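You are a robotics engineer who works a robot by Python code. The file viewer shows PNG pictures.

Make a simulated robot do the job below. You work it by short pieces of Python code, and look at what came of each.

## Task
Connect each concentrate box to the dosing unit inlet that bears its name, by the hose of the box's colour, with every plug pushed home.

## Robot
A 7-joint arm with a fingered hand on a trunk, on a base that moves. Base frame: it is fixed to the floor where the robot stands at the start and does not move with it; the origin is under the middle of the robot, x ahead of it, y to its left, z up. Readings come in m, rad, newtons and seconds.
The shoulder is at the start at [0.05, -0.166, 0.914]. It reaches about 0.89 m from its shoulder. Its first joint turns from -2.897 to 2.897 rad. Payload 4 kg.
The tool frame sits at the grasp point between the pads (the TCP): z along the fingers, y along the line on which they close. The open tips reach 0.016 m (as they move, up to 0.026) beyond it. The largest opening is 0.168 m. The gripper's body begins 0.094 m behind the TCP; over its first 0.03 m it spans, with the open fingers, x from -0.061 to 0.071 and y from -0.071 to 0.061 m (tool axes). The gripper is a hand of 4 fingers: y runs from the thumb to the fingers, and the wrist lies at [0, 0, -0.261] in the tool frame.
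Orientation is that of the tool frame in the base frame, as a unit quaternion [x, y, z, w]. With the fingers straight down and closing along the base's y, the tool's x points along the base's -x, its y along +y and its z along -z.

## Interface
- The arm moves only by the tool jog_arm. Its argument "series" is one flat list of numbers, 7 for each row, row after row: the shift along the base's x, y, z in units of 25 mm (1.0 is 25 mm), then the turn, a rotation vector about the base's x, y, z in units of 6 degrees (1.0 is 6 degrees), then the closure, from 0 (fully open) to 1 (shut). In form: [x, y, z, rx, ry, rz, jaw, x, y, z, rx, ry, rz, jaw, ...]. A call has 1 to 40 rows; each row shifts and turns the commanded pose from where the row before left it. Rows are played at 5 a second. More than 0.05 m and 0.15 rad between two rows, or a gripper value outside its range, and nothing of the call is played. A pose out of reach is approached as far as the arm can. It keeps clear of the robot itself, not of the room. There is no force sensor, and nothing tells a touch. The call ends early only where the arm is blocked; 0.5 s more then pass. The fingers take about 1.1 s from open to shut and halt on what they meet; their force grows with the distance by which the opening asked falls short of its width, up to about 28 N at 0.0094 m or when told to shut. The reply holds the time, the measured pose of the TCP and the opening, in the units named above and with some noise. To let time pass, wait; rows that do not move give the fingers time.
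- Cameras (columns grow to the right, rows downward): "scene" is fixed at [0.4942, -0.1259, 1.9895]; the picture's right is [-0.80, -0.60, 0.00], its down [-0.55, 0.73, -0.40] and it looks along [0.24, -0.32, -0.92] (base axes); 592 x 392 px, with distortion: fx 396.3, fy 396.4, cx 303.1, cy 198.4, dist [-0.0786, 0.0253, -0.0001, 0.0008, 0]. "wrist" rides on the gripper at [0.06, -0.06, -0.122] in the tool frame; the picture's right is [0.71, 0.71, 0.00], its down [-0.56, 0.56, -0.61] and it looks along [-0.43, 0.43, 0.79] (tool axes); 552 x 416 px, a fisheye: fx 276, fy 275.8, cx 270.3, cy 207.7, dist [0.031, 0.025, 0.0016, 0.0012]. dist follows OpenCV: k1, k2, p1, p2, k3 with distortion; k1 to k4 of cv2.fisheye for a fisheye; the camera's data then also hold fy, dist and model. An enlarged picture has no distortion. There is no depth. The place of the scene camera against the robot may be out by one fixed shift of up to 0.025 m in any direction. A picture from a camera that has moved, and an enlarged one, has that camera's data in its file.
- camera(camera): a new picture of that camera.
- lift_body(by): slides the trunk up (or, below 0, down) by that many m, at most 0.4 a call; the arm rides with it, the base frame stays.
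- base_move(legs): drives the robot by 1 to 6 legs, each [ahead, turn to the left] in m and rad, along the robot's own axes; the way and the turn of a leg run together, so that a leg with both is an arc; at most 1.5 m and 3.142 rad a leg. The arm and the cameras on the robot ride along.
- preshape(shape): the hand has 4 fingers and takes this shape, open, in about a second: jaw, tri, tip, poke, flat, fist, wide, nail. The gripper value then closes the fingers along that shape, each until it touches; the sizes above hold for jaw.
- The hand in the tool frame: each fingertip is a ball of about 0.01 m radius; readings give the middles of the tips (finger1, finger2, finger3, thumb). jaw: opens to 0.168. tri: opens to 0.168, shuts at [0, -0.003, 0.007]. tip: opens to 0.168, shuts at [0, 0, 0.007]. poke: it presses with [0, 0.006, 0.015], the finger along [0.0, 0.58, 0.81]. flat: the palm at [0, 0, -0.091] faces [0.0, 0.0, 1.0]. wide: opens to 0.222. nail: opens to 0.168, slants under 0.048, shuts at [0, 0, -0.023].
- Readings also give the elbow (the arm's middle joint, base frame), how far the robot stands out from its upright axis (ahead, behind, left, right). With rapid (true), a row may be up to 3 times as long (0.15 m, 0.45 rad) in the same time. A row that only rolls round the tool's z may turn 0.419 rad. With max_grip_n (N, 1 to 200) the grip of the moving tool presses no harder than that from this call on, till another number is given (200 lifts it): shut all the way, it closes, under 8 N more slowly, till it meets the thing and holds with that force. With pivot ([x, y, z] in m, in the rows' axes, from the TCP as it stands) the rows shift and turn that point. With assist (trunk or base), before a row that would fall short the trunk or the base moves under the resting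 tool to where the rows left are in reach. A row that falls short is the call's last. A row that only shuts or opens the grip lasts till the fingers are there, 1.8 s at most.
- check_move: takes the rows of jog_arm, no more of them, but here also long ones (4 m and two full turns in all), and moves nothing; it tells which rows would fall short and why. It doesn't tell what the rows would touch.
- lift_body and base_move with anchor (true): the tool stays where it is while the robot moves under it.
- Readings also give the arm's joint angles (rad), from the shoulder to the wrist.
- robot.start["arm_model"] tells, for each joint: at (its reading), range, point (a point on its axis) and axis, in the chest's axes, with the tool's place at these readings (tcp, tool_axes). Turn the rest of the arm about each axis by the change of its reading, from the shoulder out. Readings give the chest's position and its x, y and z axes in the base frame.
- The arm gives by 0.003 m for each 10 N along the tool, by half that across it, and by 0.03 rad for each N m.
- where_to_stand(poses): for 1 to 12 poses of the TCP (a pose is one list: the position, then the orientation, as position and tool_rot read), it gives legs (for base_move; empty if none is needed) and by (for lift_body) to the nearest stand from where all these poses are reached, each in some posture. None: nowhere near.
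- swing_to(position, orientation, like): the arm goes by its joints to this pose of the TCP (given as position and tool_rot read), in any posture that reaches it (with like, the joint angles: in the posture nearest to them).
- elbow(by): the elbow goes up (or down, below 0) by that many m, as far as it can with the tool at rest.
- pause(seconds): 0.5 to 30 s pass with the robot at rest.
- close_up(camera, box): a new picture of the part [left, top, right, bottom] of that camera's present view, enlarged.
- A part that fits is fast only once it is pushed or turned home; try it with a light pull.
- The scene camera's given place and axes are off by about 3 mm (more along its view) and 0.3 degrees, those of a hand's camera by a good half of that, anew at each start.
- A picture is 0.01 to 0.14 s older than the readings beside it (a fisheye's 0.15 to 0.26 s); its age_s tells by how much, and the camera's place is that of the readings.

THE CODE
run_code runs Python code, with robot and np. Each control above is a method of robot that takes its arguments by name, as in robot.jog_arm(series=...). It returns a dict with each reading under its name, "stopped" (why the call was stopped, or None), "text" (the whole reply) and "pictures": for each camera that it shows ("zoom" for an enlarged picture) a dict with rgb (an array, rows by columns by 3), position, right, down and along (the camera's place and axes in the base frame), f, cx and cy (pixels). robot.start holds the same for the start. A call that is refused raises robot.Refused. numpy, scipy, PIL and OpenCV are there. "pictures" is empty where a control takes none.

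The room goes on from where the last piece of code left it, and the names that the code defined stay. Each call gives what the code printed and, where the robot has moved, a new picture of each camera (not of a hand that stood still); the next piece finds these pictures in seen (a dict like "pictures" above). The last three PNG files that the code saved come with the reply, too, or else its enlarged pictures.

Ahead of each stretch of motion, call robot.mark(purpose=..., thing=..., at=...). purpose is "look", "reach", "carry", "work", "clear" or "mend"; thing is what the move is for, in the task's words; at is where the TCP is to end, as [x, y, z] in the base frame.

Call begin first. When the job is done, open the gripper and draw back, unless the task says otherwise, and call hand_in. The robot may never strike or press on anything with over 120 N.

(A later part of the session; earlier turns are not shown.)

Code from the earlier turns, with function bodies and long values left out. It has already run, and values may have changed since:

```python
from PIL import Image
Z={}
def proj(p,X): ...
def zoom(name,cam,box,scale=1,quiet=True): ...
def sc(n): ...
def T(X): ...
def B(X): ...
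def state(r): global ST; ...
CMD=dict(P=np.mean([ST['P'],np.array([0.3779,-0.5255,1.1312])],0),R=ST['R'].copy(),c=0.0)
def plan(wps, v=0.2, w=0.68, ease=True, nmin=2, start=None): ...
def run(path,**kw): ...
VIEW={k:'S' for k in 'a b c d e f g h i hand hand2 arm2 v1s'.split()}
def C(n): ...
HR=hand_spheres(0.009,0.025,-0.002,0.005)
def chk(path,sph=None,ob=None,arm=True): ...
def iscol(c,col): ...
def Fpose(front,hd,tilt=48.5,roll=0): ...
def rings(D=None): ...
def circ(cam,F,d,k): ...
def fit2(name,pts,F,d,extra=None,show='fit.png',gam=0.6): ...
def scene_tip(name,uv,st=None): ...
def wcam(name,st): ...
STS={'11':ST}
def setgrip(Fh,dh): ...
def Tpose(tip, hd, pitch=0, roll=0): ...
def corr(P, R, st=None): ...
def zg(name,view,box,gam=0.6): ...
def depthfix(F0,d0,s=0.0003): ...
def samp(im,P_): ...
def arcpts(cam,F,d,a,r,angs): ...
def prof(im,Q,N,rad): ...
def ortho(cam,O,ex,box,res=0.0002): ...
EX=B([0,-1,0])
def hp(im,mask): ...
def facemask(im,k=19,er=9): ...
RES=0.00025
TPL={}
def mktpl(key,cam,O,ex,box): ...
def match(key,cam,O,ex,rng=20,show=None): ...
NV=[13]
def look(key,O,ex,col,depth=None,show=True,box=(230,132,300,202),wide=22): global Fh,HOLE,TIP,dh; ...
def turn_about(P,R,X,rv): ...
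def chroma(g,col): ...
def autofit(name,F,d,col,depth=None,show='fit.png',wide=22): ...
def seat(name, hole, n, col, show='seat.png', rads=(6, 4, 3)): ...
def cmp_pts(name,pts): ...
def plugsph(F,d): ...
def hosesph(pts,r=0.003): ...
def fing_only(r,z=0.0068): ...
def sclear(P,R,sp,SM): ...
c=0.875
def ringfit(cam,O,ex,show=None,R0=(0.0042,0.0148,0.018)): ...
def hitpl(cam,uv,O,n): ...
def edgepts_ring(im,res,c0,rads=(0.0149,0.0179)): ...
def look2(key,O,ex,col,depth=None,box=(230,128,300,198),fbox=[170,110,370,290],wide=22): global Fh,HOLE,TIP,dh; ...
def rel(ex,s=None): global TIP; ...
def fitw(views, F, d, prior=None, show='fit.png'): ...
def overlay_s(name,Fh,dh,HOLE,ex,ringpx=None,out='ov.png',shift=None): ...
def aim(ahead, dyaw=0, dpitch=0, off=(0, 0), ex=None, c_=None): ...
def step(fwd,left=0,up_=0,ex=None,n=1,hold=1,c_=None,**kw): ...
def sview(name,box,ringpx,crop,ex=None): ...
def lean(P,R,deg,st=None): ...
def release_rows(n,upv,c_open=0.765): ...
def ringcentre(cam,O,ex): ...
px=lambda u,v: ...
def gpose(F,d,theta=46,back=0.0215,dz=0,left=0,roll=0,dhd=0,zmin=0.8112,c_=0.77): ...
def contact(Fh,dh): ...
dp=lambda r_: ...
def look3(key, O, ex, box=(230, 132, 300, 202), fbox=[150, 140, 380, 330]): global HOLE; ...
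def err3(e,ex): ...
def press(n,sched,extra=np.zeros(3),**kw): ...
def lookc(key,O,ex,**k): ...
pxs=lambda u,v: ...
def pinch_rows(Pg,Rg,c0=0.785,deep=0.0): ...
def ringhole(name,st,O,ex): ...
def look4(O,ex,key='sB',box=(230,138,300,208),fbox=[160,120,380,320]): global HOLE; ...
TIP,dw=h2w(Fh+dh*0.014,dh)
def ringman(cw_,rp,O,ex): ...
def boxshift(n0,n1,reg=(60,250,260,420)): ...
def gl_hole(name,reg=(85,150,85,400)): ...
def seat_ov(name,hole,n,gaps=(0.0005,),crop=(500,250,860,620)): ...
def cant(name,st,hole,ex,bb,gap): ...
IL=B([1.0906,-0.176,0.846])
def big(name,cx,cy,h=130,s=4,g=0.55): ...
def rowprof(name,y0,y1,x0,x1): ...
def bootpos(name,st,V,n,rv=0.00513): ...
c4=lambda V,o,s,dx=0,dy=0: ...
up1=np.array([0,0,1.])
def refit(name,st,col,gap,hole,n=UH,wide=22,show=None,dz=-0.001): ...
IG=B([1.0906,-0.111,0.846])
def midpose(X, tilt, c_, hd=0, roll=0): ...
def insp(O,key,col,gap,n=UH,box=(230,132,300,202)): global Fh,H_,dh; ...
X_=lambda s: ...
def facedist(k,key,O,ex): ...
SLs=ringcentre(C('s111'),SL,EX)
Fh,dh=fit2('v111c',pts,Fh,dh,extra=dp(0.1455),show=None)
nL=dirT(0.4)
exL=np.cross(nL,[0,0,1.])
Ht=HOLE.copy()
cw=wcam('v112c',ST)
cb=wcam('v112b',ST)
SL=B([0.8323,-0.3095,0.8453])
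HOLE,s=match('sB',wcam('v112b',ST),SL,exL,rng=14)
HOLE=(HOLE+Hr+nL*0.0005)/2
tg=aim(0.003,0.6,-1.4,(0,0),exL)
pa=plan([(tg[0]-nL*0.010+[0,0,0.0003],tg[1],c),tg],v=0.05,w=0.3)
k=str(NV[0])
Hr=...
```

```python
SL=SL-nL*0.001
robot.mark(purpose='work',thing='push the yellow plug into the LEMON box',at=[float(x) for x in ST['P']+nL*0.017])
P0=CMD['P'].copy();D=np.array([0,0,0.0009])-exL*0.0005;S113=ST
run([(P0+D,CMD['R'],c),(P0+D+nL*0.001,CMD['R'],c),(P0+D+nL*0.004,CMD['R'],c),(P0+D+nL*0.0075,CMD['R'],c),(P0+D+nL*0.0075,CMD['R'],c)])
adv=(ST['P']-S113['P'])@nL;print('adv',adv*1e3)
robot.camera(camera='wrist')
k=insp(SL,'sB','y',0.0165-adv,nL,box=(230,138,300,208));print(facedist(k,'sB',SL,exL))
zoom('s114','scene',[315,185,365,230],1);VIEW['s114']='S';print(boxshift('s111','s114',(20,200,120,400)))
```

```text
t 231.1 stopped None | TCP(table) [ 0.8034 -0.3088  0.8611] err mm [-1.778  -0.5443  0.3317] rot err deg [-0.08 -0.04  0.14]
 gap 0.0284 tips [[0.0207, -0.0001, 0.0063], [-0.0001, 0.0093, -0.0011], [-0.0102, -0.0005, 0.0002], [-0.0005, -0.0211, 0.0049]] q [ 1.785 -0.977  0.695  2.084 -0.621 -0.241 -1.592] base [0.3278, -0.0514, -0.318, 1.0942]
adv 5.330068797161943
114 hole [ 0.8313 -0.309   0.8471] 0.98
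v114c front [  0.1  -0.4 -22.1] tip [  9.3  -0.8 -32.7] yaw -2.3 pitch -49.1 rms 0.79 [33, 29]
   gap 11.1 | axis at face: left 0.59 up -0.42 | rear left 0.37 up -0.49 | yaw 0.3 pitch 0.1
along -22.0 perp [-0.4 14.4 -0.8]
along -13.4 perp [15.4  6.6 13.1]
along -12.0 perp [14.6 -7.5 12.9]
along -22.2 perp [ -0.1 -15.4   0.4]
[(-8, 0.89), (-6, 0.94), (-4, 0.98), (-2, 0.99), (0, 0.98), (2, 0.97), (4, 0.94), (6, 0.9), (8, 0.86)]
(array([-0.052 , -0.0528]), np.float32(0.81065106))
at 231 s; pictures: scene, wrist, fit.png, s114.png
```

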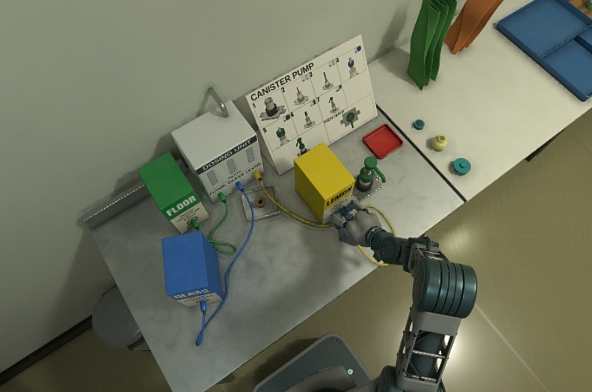

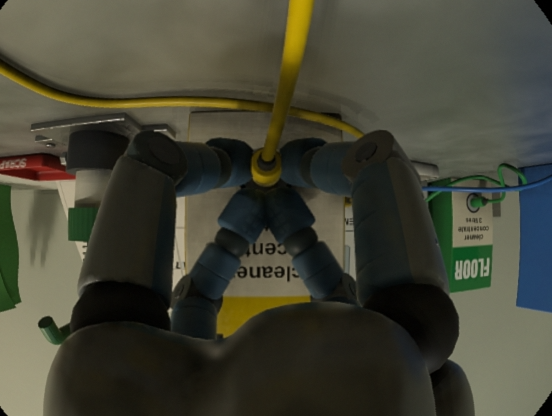

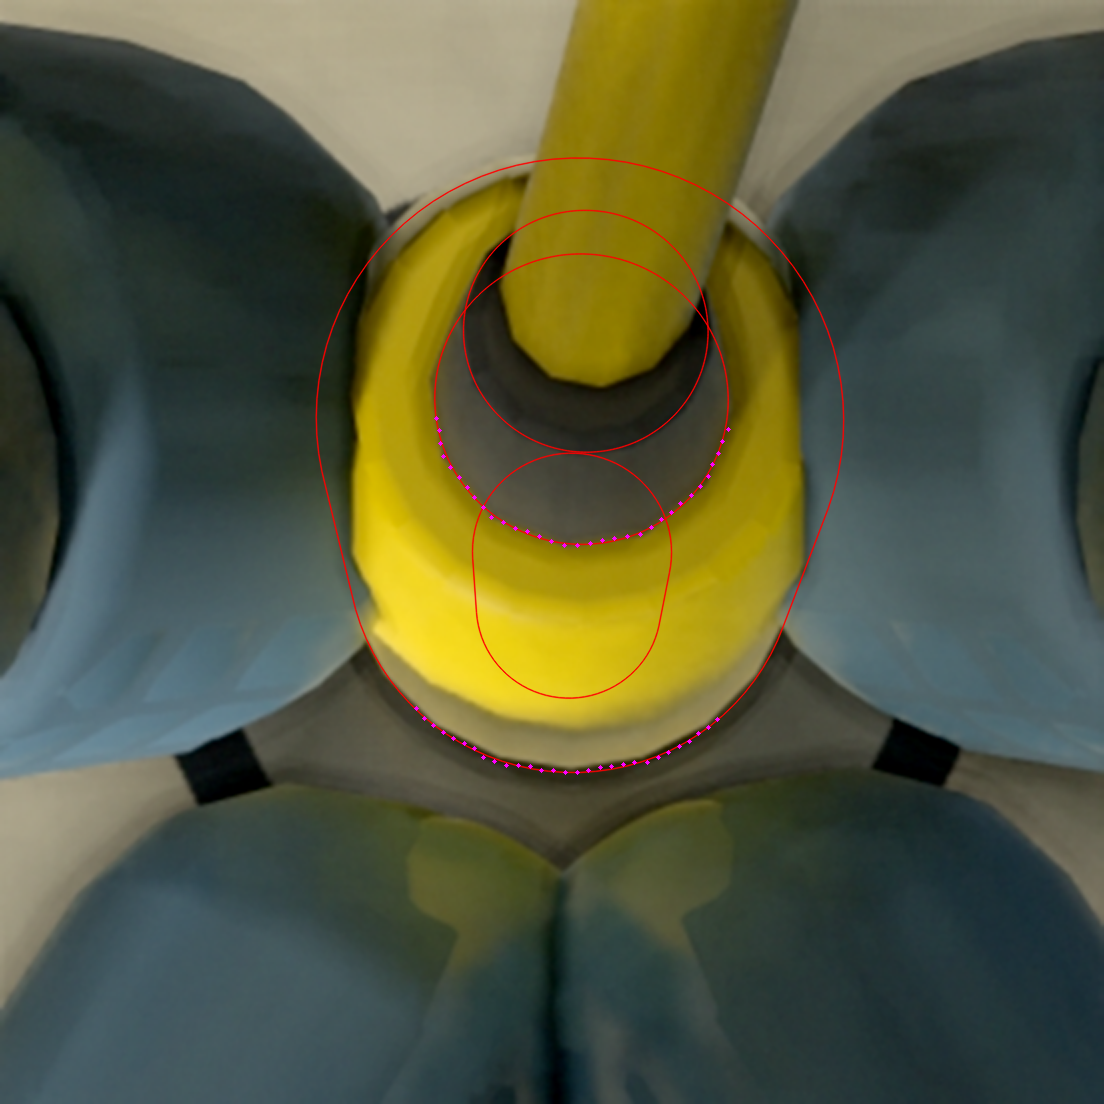

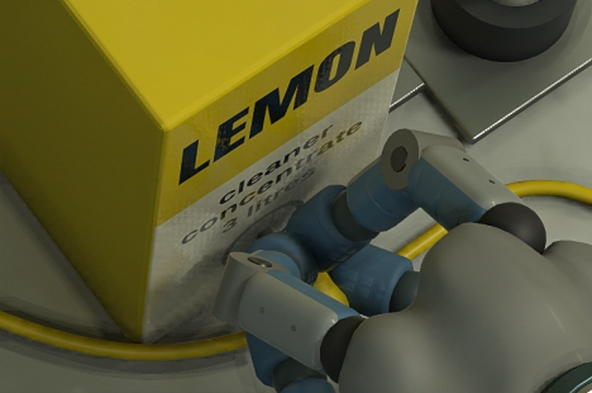

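```python
def boxw(k,zs=(0.018,0.045),show=False):
    cw=wcam('v'+k+'b',STS[k]);res=0.0001
    im=ortho(cw,SL,exL,(-0.062,0.062,zs[0],zs[1]),res).astype(float)
    if show: Image.fromarray(im.clip(0,255).astype(np.uint8)).save('bw.png')
    y=(im[...,0]+im[...,1])/2-im[...,2];y=y/(im.mean(2)+8);p=np.median(y,0);out=[]
    for lo,hi in((70,170),(1070,1170)):
        s=p[lo:hi]-np.median(p[lo:hi]);j=s.argmax();w=np.clip(s-0.4*s[j],0,None)*(np.abs(np.arange(len(s))-j)<15);out.append(lo+(w*np.arange(len(s))).sum()/w.sum())
    D=(SL-cw['position'])@nL;wd=(out[1]-out[0])*res
    return D,wd,(out[0]+out[1])/2*res-0.062
for k in('112','113','114'):
    D,wd,mid=boxw(k,show=True);print(k,round(D,4),round(wd*1e3,2),round(mid*1e3,2),'D/w',round(D/wd,4))
```

```text
112 0.209 101.62 0.17 D/w 2.0564
113 0.1806 102.84 -0.11 D/w 1.7561
114 0.1752 103.58 -0.68 D/w 1.692
at 231 s; pictures: bw.png
```

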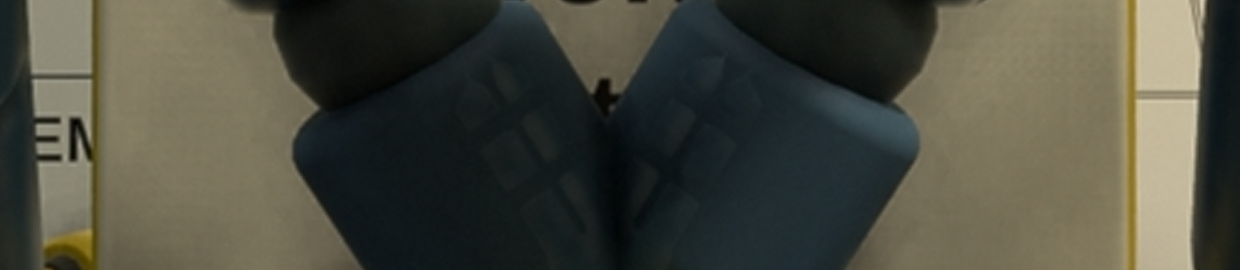

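```python
SL=B([0.8299,-0.309,0.8465]);S114=ST
H_,s=match('sB',wcam('v114b',ST),SL,exL,rng=14);refit('v114c',ST,'y',0.0097,H_,nL,wide=8)
step(5.5,-0.2,0.3,exL,n=2,hold=2,max_grip_n=25)
adv=(ST['P']-S114['P'])@nL;print('adv',adv*1e3)
robot.camera(camera='wrist')
k=insp(SL,'sB','y',0.0097-adv,nL,box=(230,138,300,208))
D,wd,mid=boxw(k);print('true advance on the box mm',(1.692-D/wd)*102.7)
zoom('s115','scene',[315,185,365,230],1);VIEW['s115']='S';print(boxshift('s114','s115',(20,200,120,400)))
```

```text
v114c front [  0.2  -0.4 -22.2] tip [  9.3  -0.8 -32.8] yaw -2.3 pitch -49.0 rms 0.78 [33, 29]
   gap 9.6 | axis at face: left 0.58 up -0.22 | rear left 0.40 up -0.30 | yaw 0.3 pitch 0.1
t 232.4 stopped None | TCP(table) [ 0.8093 -0.3097  0.8602] err mm [-1.4022 -1.2992 -0.8683] rot err deg [-0.19 -0.01  0.09]
 gap 0.0284 tips [[0.0203, 0.0, 0.0047], [-0.0006, 0.0076, -0.0014], [-0.0102, -0.0005, 0.0002], [-0.0005, -0.0211, 0.0049]] q [ 1.772 -0.972  0.696  2.075 -0.614 -0.239 -1.58 ] base [0.3278, -0.0514, -0.318, 1.0942]
adv 5.870533666692349
115 hole [ 0.8299 -0.3097  0.8461] 0.99
v115c front [ -1.2  -0.4 -23.3] tip [  7.3  -0.8 -34.4] yaw -2.1 pitch -52.7 rms 0.96 [33, 29]
   gap 3.8 | axis at face: left 0.21 up -2.24 | rear left -0.04 up -0.29 | yaw 0.5 pitch -3.5
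along -23.1 perp [ 0.8 14.3  0.2]
along -15.5 perp [16.4  5.  12.4]
along -13.3 perp [16.1 -7.4 12.5]
along -22.4 perp [  0.2 -15.3   0.6]
true advance on the box mm 5.2793740223424575
(array([-0.0325, -0.0516]), np.float32(0.9348208))
at 232 s; pictures: scene, wrist, fit.png, s115.png
```

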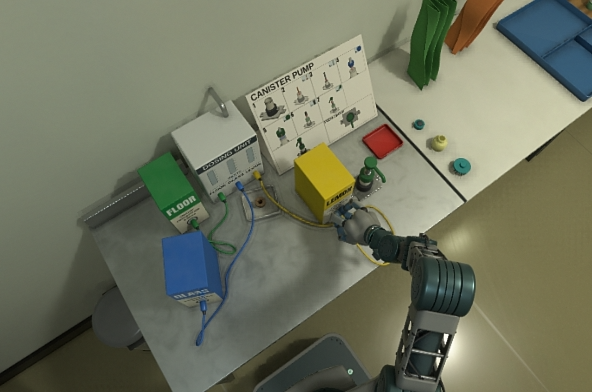

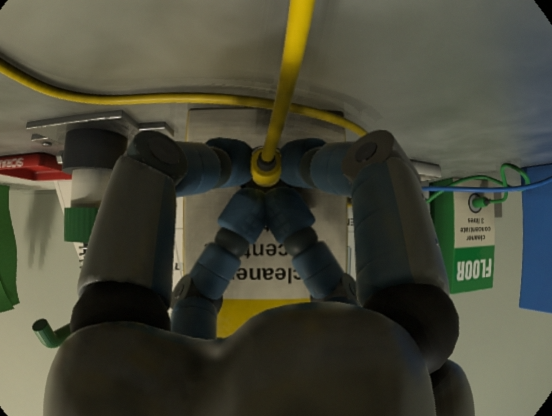

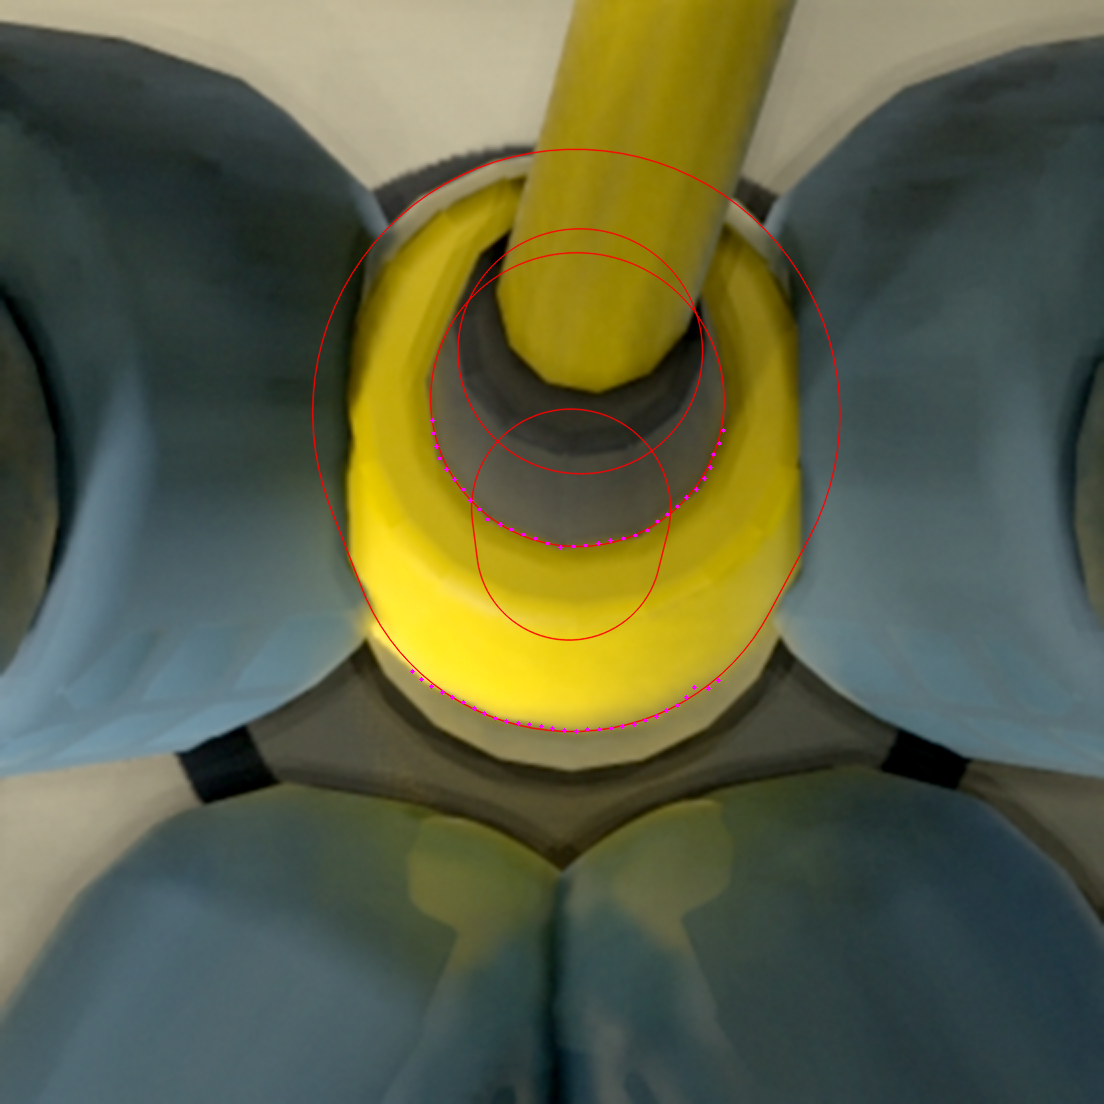

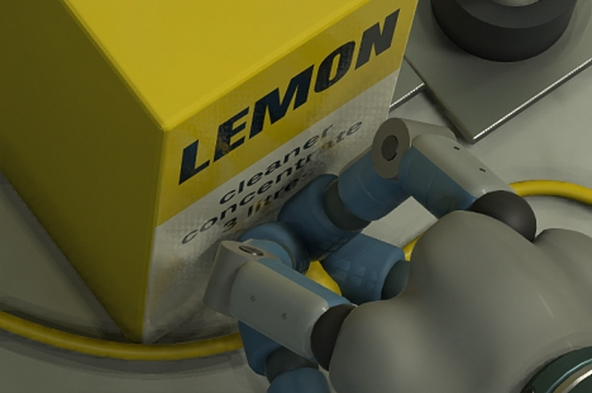

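```python
S115=ST;Fh,dh=refit('v114c',S114,'y',0.0097,match('sB',wcam('v114b',S114),SL,exL,rng=14)[0],nL,wide=8);setgrip(Fh,dh)
press(nL,[(10,0),(10,0),(10,0)])
adv=(ST['P']-S115['P'])@nL;print('adv',adv*1e3)
robot.camera(camera='wrist')
zoom('s116','scene',[315,185,365,230],1);VIEW['s116']='S';sh=boxshift('s114','s116',(20,200,120,400));print(sh)
cs=C('s116');Xc=B([0.83,-0.3,0.98]);J=np.array([(proj(cs,Xc+B(e_)*0.001)-proj(cs,Xc))[0] for e_ in([1,0,0],[0,1,0])]).T;bs=np.linalg.solve(J,sh[0]);print('box moved mm',bs)
SL2=SL+B([*bs,0])*1e-3;SL0=SL;SL=SL2
e=look4(SL,exL)
k=str(NV[0]);D,wd,mid=boxw(k);print('advance on the box since 114 mm',(1.692-D/wd)*102.7)
```

```text
v114c front [  0.2  -0.4 -22.2] tip [  9.3  -0.8 -32.8] yaw -2.3 pitch -49.0 rms 0.78 [33, 29]
   gap 9.6 | axis at face: left 0.58 up -0.22 | rear left 0.40 up -0.30 | yaw 0.3 pitch 0.1
{'lemon': 4}
t 233.6 stopped None | TCP(table) [ 0.8133 -0.3099  0.8609] err mm [-7.3549 -1.5169 -0.1683] rot err deg [-0.06  0.74 -0.1 ]
 gap 0.0285 tips [[0.0203, 0.0, 0.0047], [-0.0006, 0.0076, -0.0014], [-0.0102, -0.0005, 0.0002], [-0.0005, -0.0211, 0.0049]] q [ 1.749 -0.965  0.689  2.066 -0.593 -0.222 -1.552] base [0.3277, -0.0514, -0.318, 1.0944]
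adv 4.045859444754311
(array([-0.0524, -0.0875]), np.float32(0.8671272))
box moved mm [ 0.0338 -0.0047]
text  hole [ 0.8299 -0.3095  0.8467] 0.98 | hole-tip mm: ahead -14.1 left 0.2 up 0.6 | plug yaw 0.0 pitch -0.6
ring pts 8 [293.9 289.7] rms 3.02 [ 81. -33. -29.]
ring  hole [ 0.8299 -0.3089  0.8477] None | hole-tip mm: ahead -14.1 left 0.8 up 1.6 | plug yaw 0.0 pitch -0.6
advance on the box since 114 mm 9.350927567121426
at 234 s; pictures: scene, wrist, s116.png, fit.png
```

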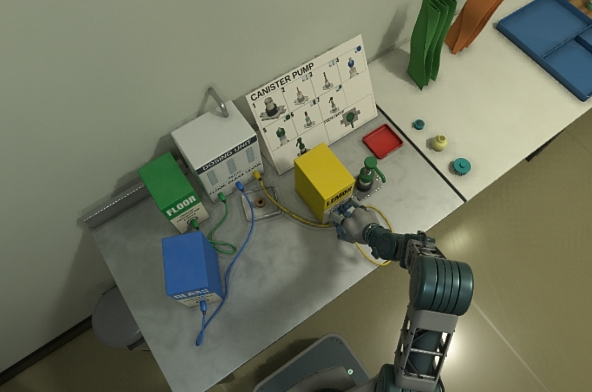

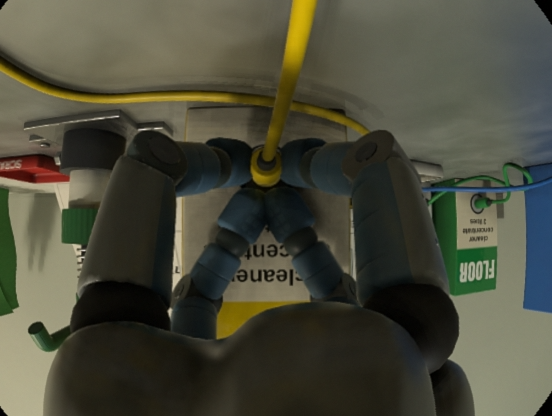

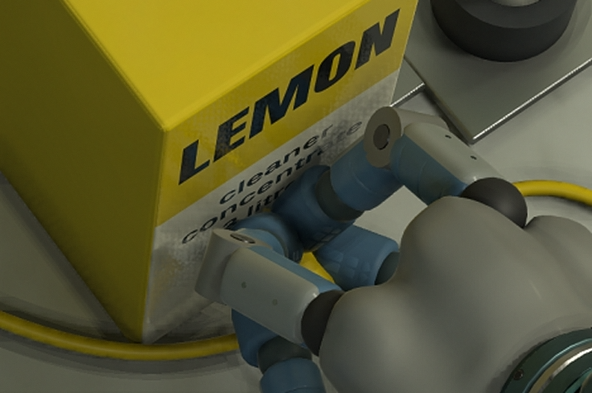

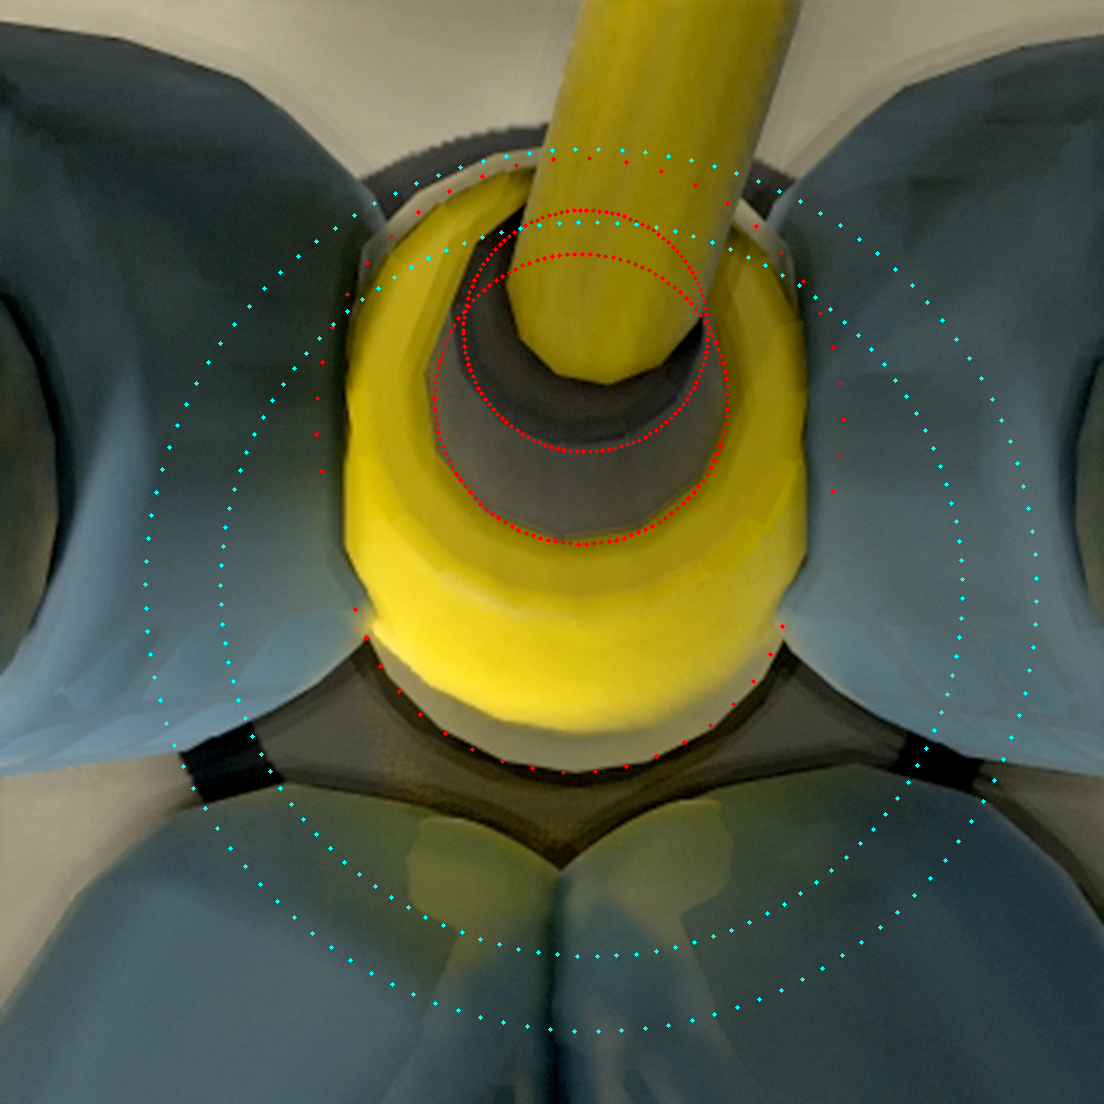

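```python
k=str(NV[0]);print(k)
ims=[big('v'+kk+'c',288,200,100,4,0.7)[0] for kk in('114','115',k)];Image.fromarray(np.hstack(ims)).save('cmp.png')
zoom('s116b','scene',[331,206,353,226],1);VIEW['s116b']='S'
Image.fromarray(seat_ov('s116b',SLs,nL,(0.0,0.003),crop=(330,150,900,650))).save('seat.png')
```

```text
116
at 234 s; pictures: s116b.png, seat.png
```

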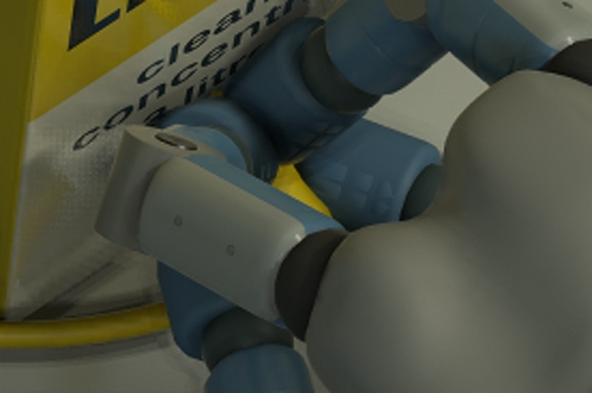

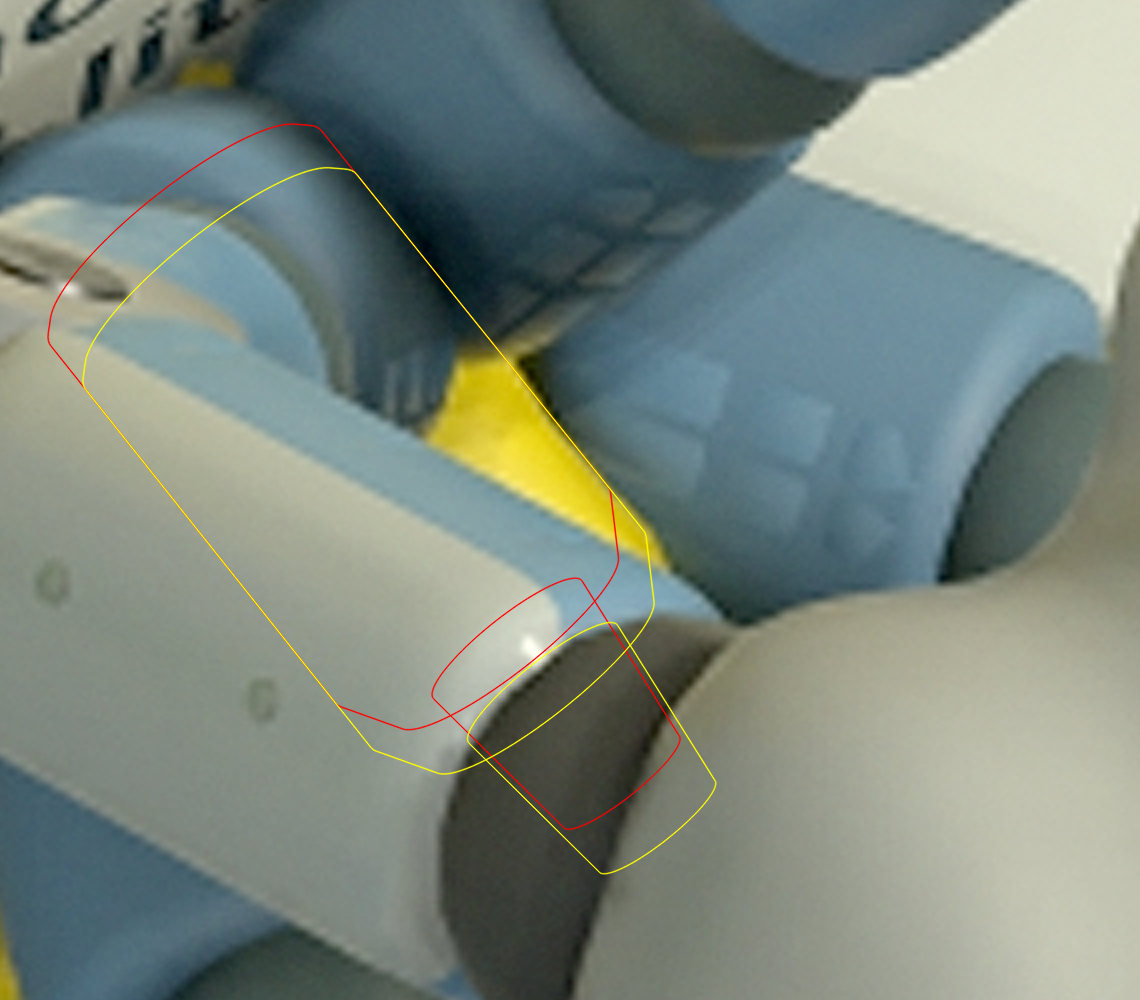

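View /tmp/cmp.png

```text
The path /tmp/cmp.png does not exist. Please provide a valid path.
```

```python
ims=[big('v'+kk+'c',288,205,100,4,0.7)[0] for kk in('115','116')];Image.fromarray(np.hstack(ims)).save('cmp2.png')
for kk in('113','114','115','116'):
    A=Z['v'+kk+'c']['rgb'].astype(float);y=A[...,0]-A[...,2]
    print(kk,y[192:204,208:224].mean(0).round(),y[192:204,356:372].mean(0).round())
```

```text
113 [83. 80. 76. 74. 72. 71. 70. 65. 56. 43. 32. 25. 23. 22. 21. 19.] [ 5.  6.  6.  8.  9. 10. 12. 14. 15. 18. 22. 27. 32. 36. 37. 38.]
114 [78. 75. 72. 71. 70. 69. 65. 56. 43. 32. 25. 22. 21. 19. 18. 16.] [ 5.  6.  7.  8.  9. 10. 12. 14. 18. 23. 28. 32. 34. 34. 35. 37.]
115 [80. 79. 78. 76. 70. 58. 44. 34. 28. 25. 24. 22. 20. 18. 16. 14.] [ 9. 10. 12. 14. 16. 19. 22. 27. 33. 38. 40. 40. 41. 42. 44. 48.]
116 [73. 72. 72. 70. 63. 51. 39. 30. 26. 23. 22. 20. 18. 16. 14. 12.] [12. 13. 14. 16. 18. 18. 21. 25. 30. 36. 39. 40. 41. 42. 44. 48.]
at 234 s; pictures: cmp2.png
```

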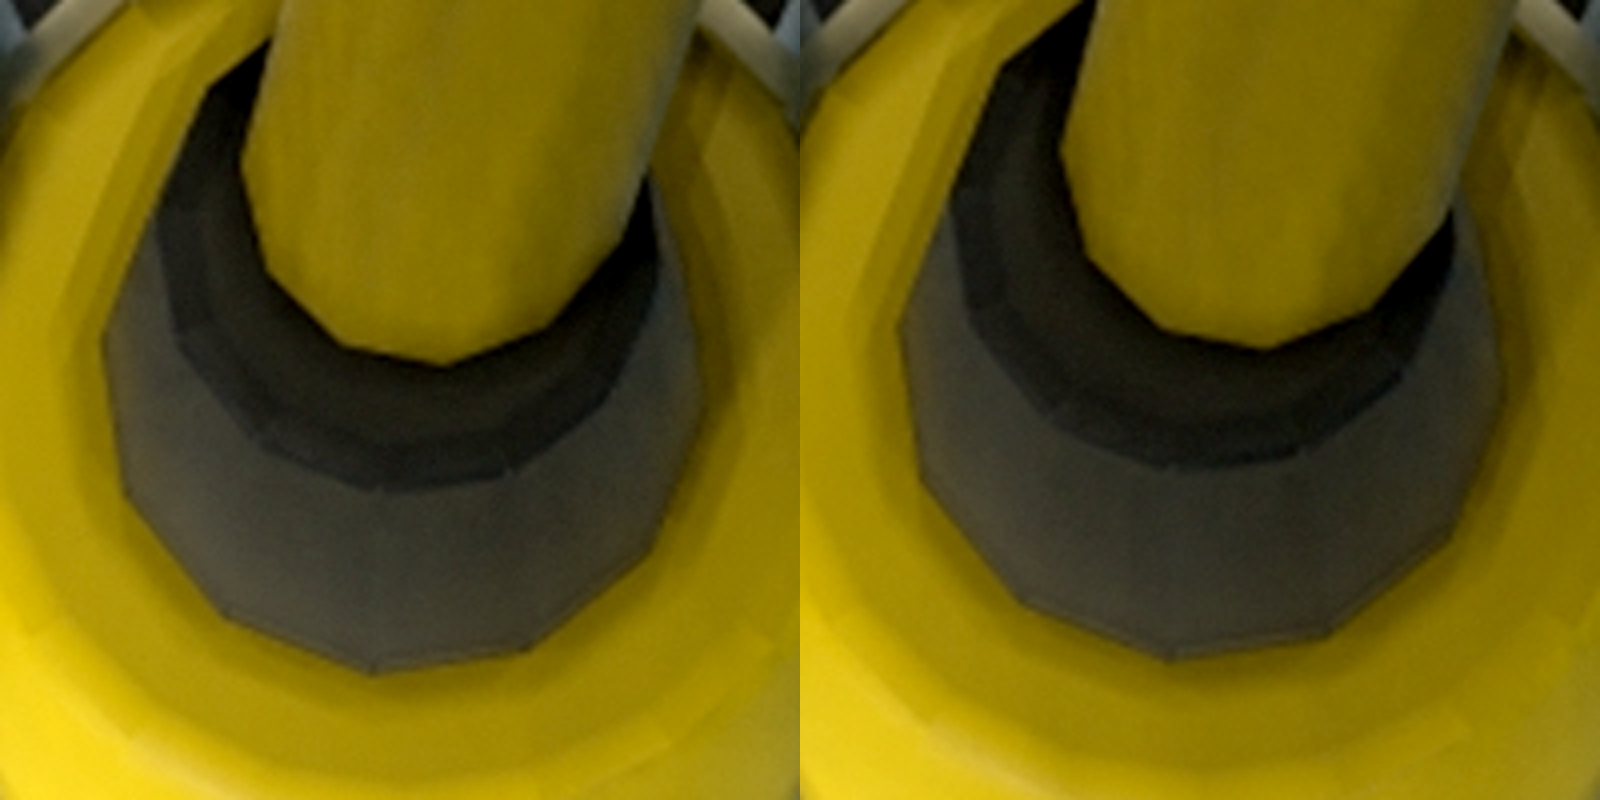

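```python
S116=ST
robot.mark(purpose='work',thing='light pull on the yellow plug in the LEMON box',at=[float(x) for x in ST['P']-nL*0.001])
step(-12.0,0,0,exL,n=3,hold=2)
print('moved mm',(ST['P']-S116['P'])@nL*1e3)
robot.camera(camera='wrist')
zoom('s117','scene',[315,185,365,230],1);VIEW['s117']='S';sh=boxshift('s114','s117',(20,200,120,400));print('box moved mm',np.linalg.solve(J,sh[0]))
e=look3('sB',SL,exL,box=(230,138,300,208))
k=str(NV[0]);D,wd,mid=boxw(k);print(k,'advance on the box since 114 mm',(1.692-D/wd)*102.7)
ims=[big('v'+kk+'c',288,205,100,4,0.7)[0] for kk in('116',k)];Image.fromarray(np.hstack(ims)).save('cmp2.png')
```

```text
t 235.1 stopped None | TCP(table) [ 0.8115 -0.3088  0.8614] err mm [ 2.8164 -0.3483  0.3317] rot err deg [-0.19 -0.01  0.09]
 gap 0.028 tips [[0.0203, 0.0, 0.0047], [0.0001, 0.0093, -0.0009], [-0.0102, -0.0005, 0.0002], [0.0007, -0.0222, 0.0049]] q [ 1.765 -0.969  0.695  2.075 -0.614 -0.243 -1.58 ] base [0.3278, -0.0514, -0.316, 1.0937]
moved mm -1.820795533953229
box moved mm [ 0.0351 -0.0046]
  hole [ 0.8299 -0.3093  0.8467] 0.99 | hole-tip mm: ahead -12.5 left -0.7 up -0.3 | plug yaw 0.2 pitch 0.1
117 advance on the box since 114 mm 7.932231111249177
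at 235 s; pictures: scene, wrist, match.png, fit.png, cmp2.png
```

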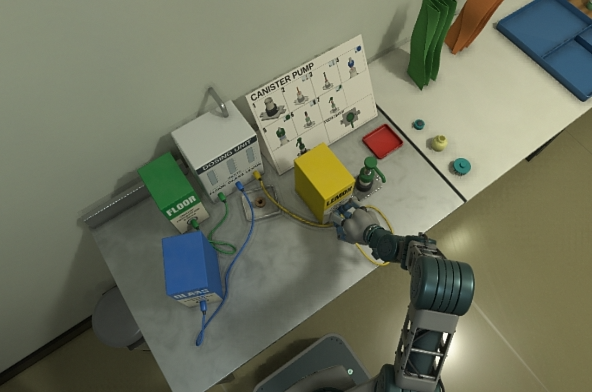

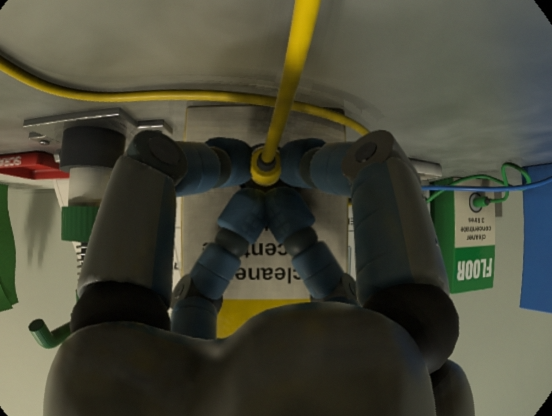

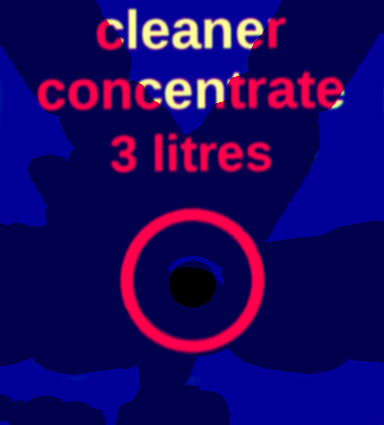

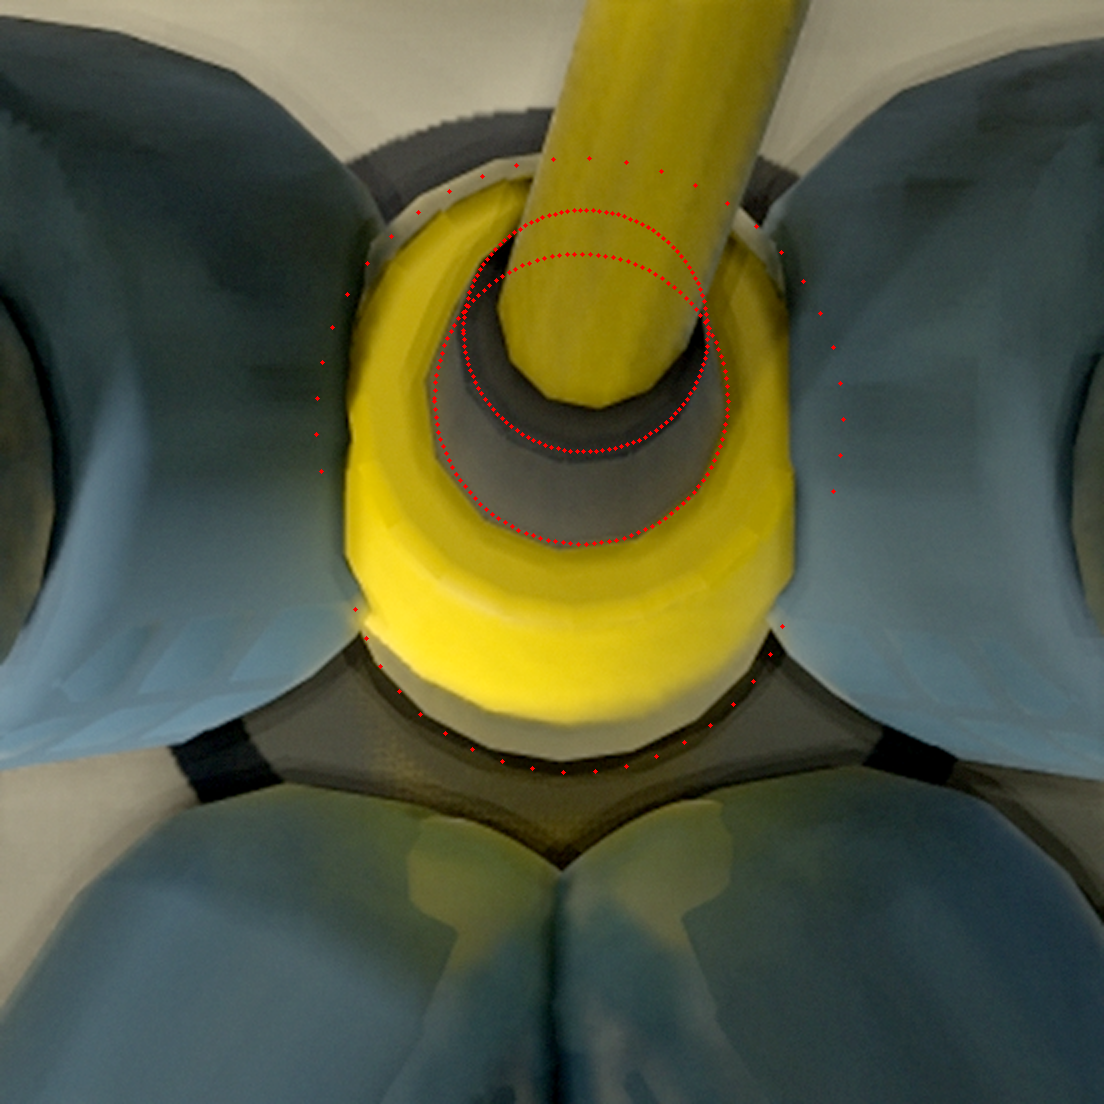

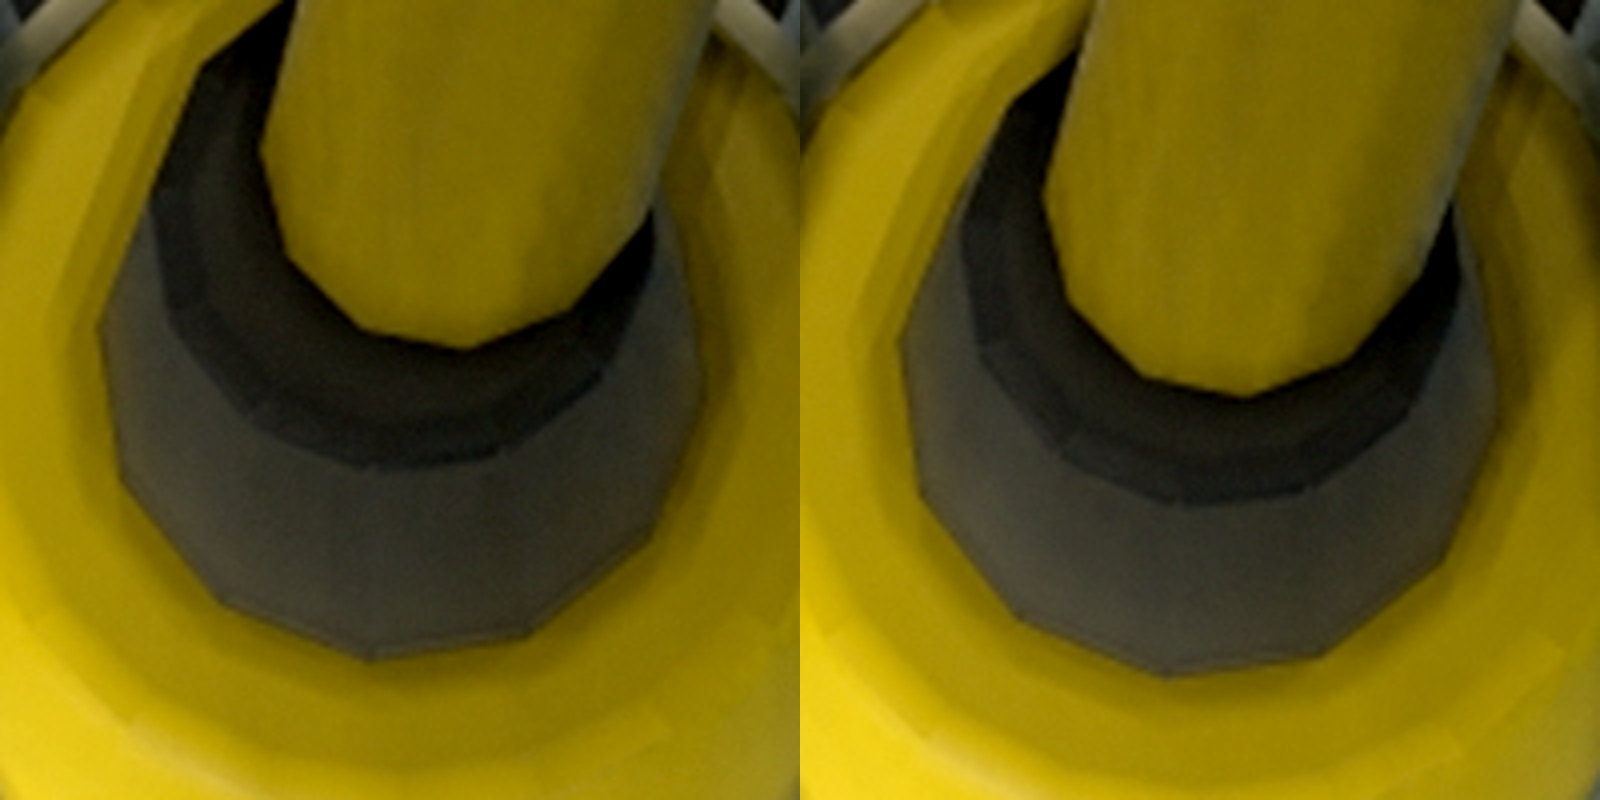

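```python
def facepeak(k,key,O,ex):
    n=np.cross([0,0,1.],ex);cw=wcam('v'+k+'b',STS[k]);du=np.arange(-0.008,0.0081,0.002);s=[]
    t,tm,box=TPL[key]
    for d_u in du:
        H=match(key,cw,O+n*d_u,ex,rng=14)[0];im=ortho(cw,H,ex,box,RES);m=facemask(im);h=hp(im,m);mm=m&tm;a=h*mm;b=t*mm;s.append((a*b).sum()/np.sqrt((a*a).sum()*(b*b).sum()))
    s=np.array(s);j=int(np.clip(s.argmax(),2,len(s)-3));p=np.polyfit(du[j-2:j+3]*1e3,s[j-2:j+3],2);return round(-p[1]/2/p[0],1)
for kk in('69','70'): print('blue',kk,facepeak(kk,'iG',IG,EX))
for kk in('94','95','96','97','100','101','103','104','105'): print('inlet',kk,facepeak(kk,'iL',IL,EX))
for kk in('114','115','116','117'): print('box',kk,facepeak(kk,'sB',SL,exL))
b117=bootpos('v117c',ST,c4([(100,340),(122,492),(222,617),(370,677),(525,657),(645,556),(698,410)],(188,105),4),nL)
b116=bootpos('v116c',S116,c4([(98,325),(121,477),(222,602),(370,661),(528,635),(652,535),(705,385)],(188,105),4),nL)
print('gap',(SL-b117)@nL*1e3-28,(SL-b116)@nL*1e3-28)
```

```text
blue 69 0.4
blue 70 -1.6
inlet 94 0.9
inlet 95 -0.0
inlet 96 2.3
inlet 97 1.9
inlet 100 0.1
inlet 101 1.3
inlet 103 2.5
inlet 104 1.4
inlet 105 0.3
box 114 0.0
box 115 0.4
box 116 0.9
box 117 0.8
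v117c boot base [ 0.8021 -0.309   0.8465] rms 0.54
v116c boot base [ 0.802  -0.3101  0.8462] rms 0.38
gap -0.15815731416147116 -0.07426225247186125
at 235 s; pictures: none, as the robot has not moved
```

```python
P0,R0=CMD['P'].copy(),CMD['R'].copy();rr=[]
for f_,u_,dg_,c_ in((0.5,0,2,0.825),(-5,1,4,0.79),(-13,8,4,0.77),(-27,20,3,0.76),(-46,33,0,0.75)):
    P_,R_=lean(P0,R0,dg_);rr.append((P_+nL*f_*1e-3+up1*u_*1e-3,R_,c_))
robot.mark(purpose='clear',thing='yellow plug in the LEMON box',at=[float(x) for x in rr[-1][0]])
run(rr)
robot.camera(camera='scene')
zoom('s118','scene',[315,185,365,230],1);VIEW['s118']='S';sh=boxshift('s114','s118',(20,200,120,400));bs=np.linalg.solve(J,sh[0]);print('box moved mm',bs)
zoom('s118b','scene',[328,203,352,226],1);VIEW['s118b']='S'
Image.fromarray(seat_ov('s118b',SLs+B([*bs,0])*1e-3,nL,(0.0005,),crop=(330,150,900,650))).save('seat.png')
```

```text
t 236.7 stopped None | TCP(table) [ 0.7631 -0.308   0.8928] err mm [ 0.4675  0.7659 -1.2683] rot err deg [ 0.05  0.11 -0.36]
 gap 0.0417 tips [[0.0296, -0.0003, 0.0063], [0.0, 0.028, 0.0059], [-0.0293, 0.0003, 0.0059], [-0.0001, -0.0304, 0.0064]] q [ 1.868 -0.981  0.543  2.197 -0.654 -0.169 -1.62 ] base [0.3278, -0.0514, -0.318, 1.0937]
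box moved mm [ 0.0203 -0.0047]
at 237 s; pictures: scene, wrist, s118.png, s118b.png, seat.png
```

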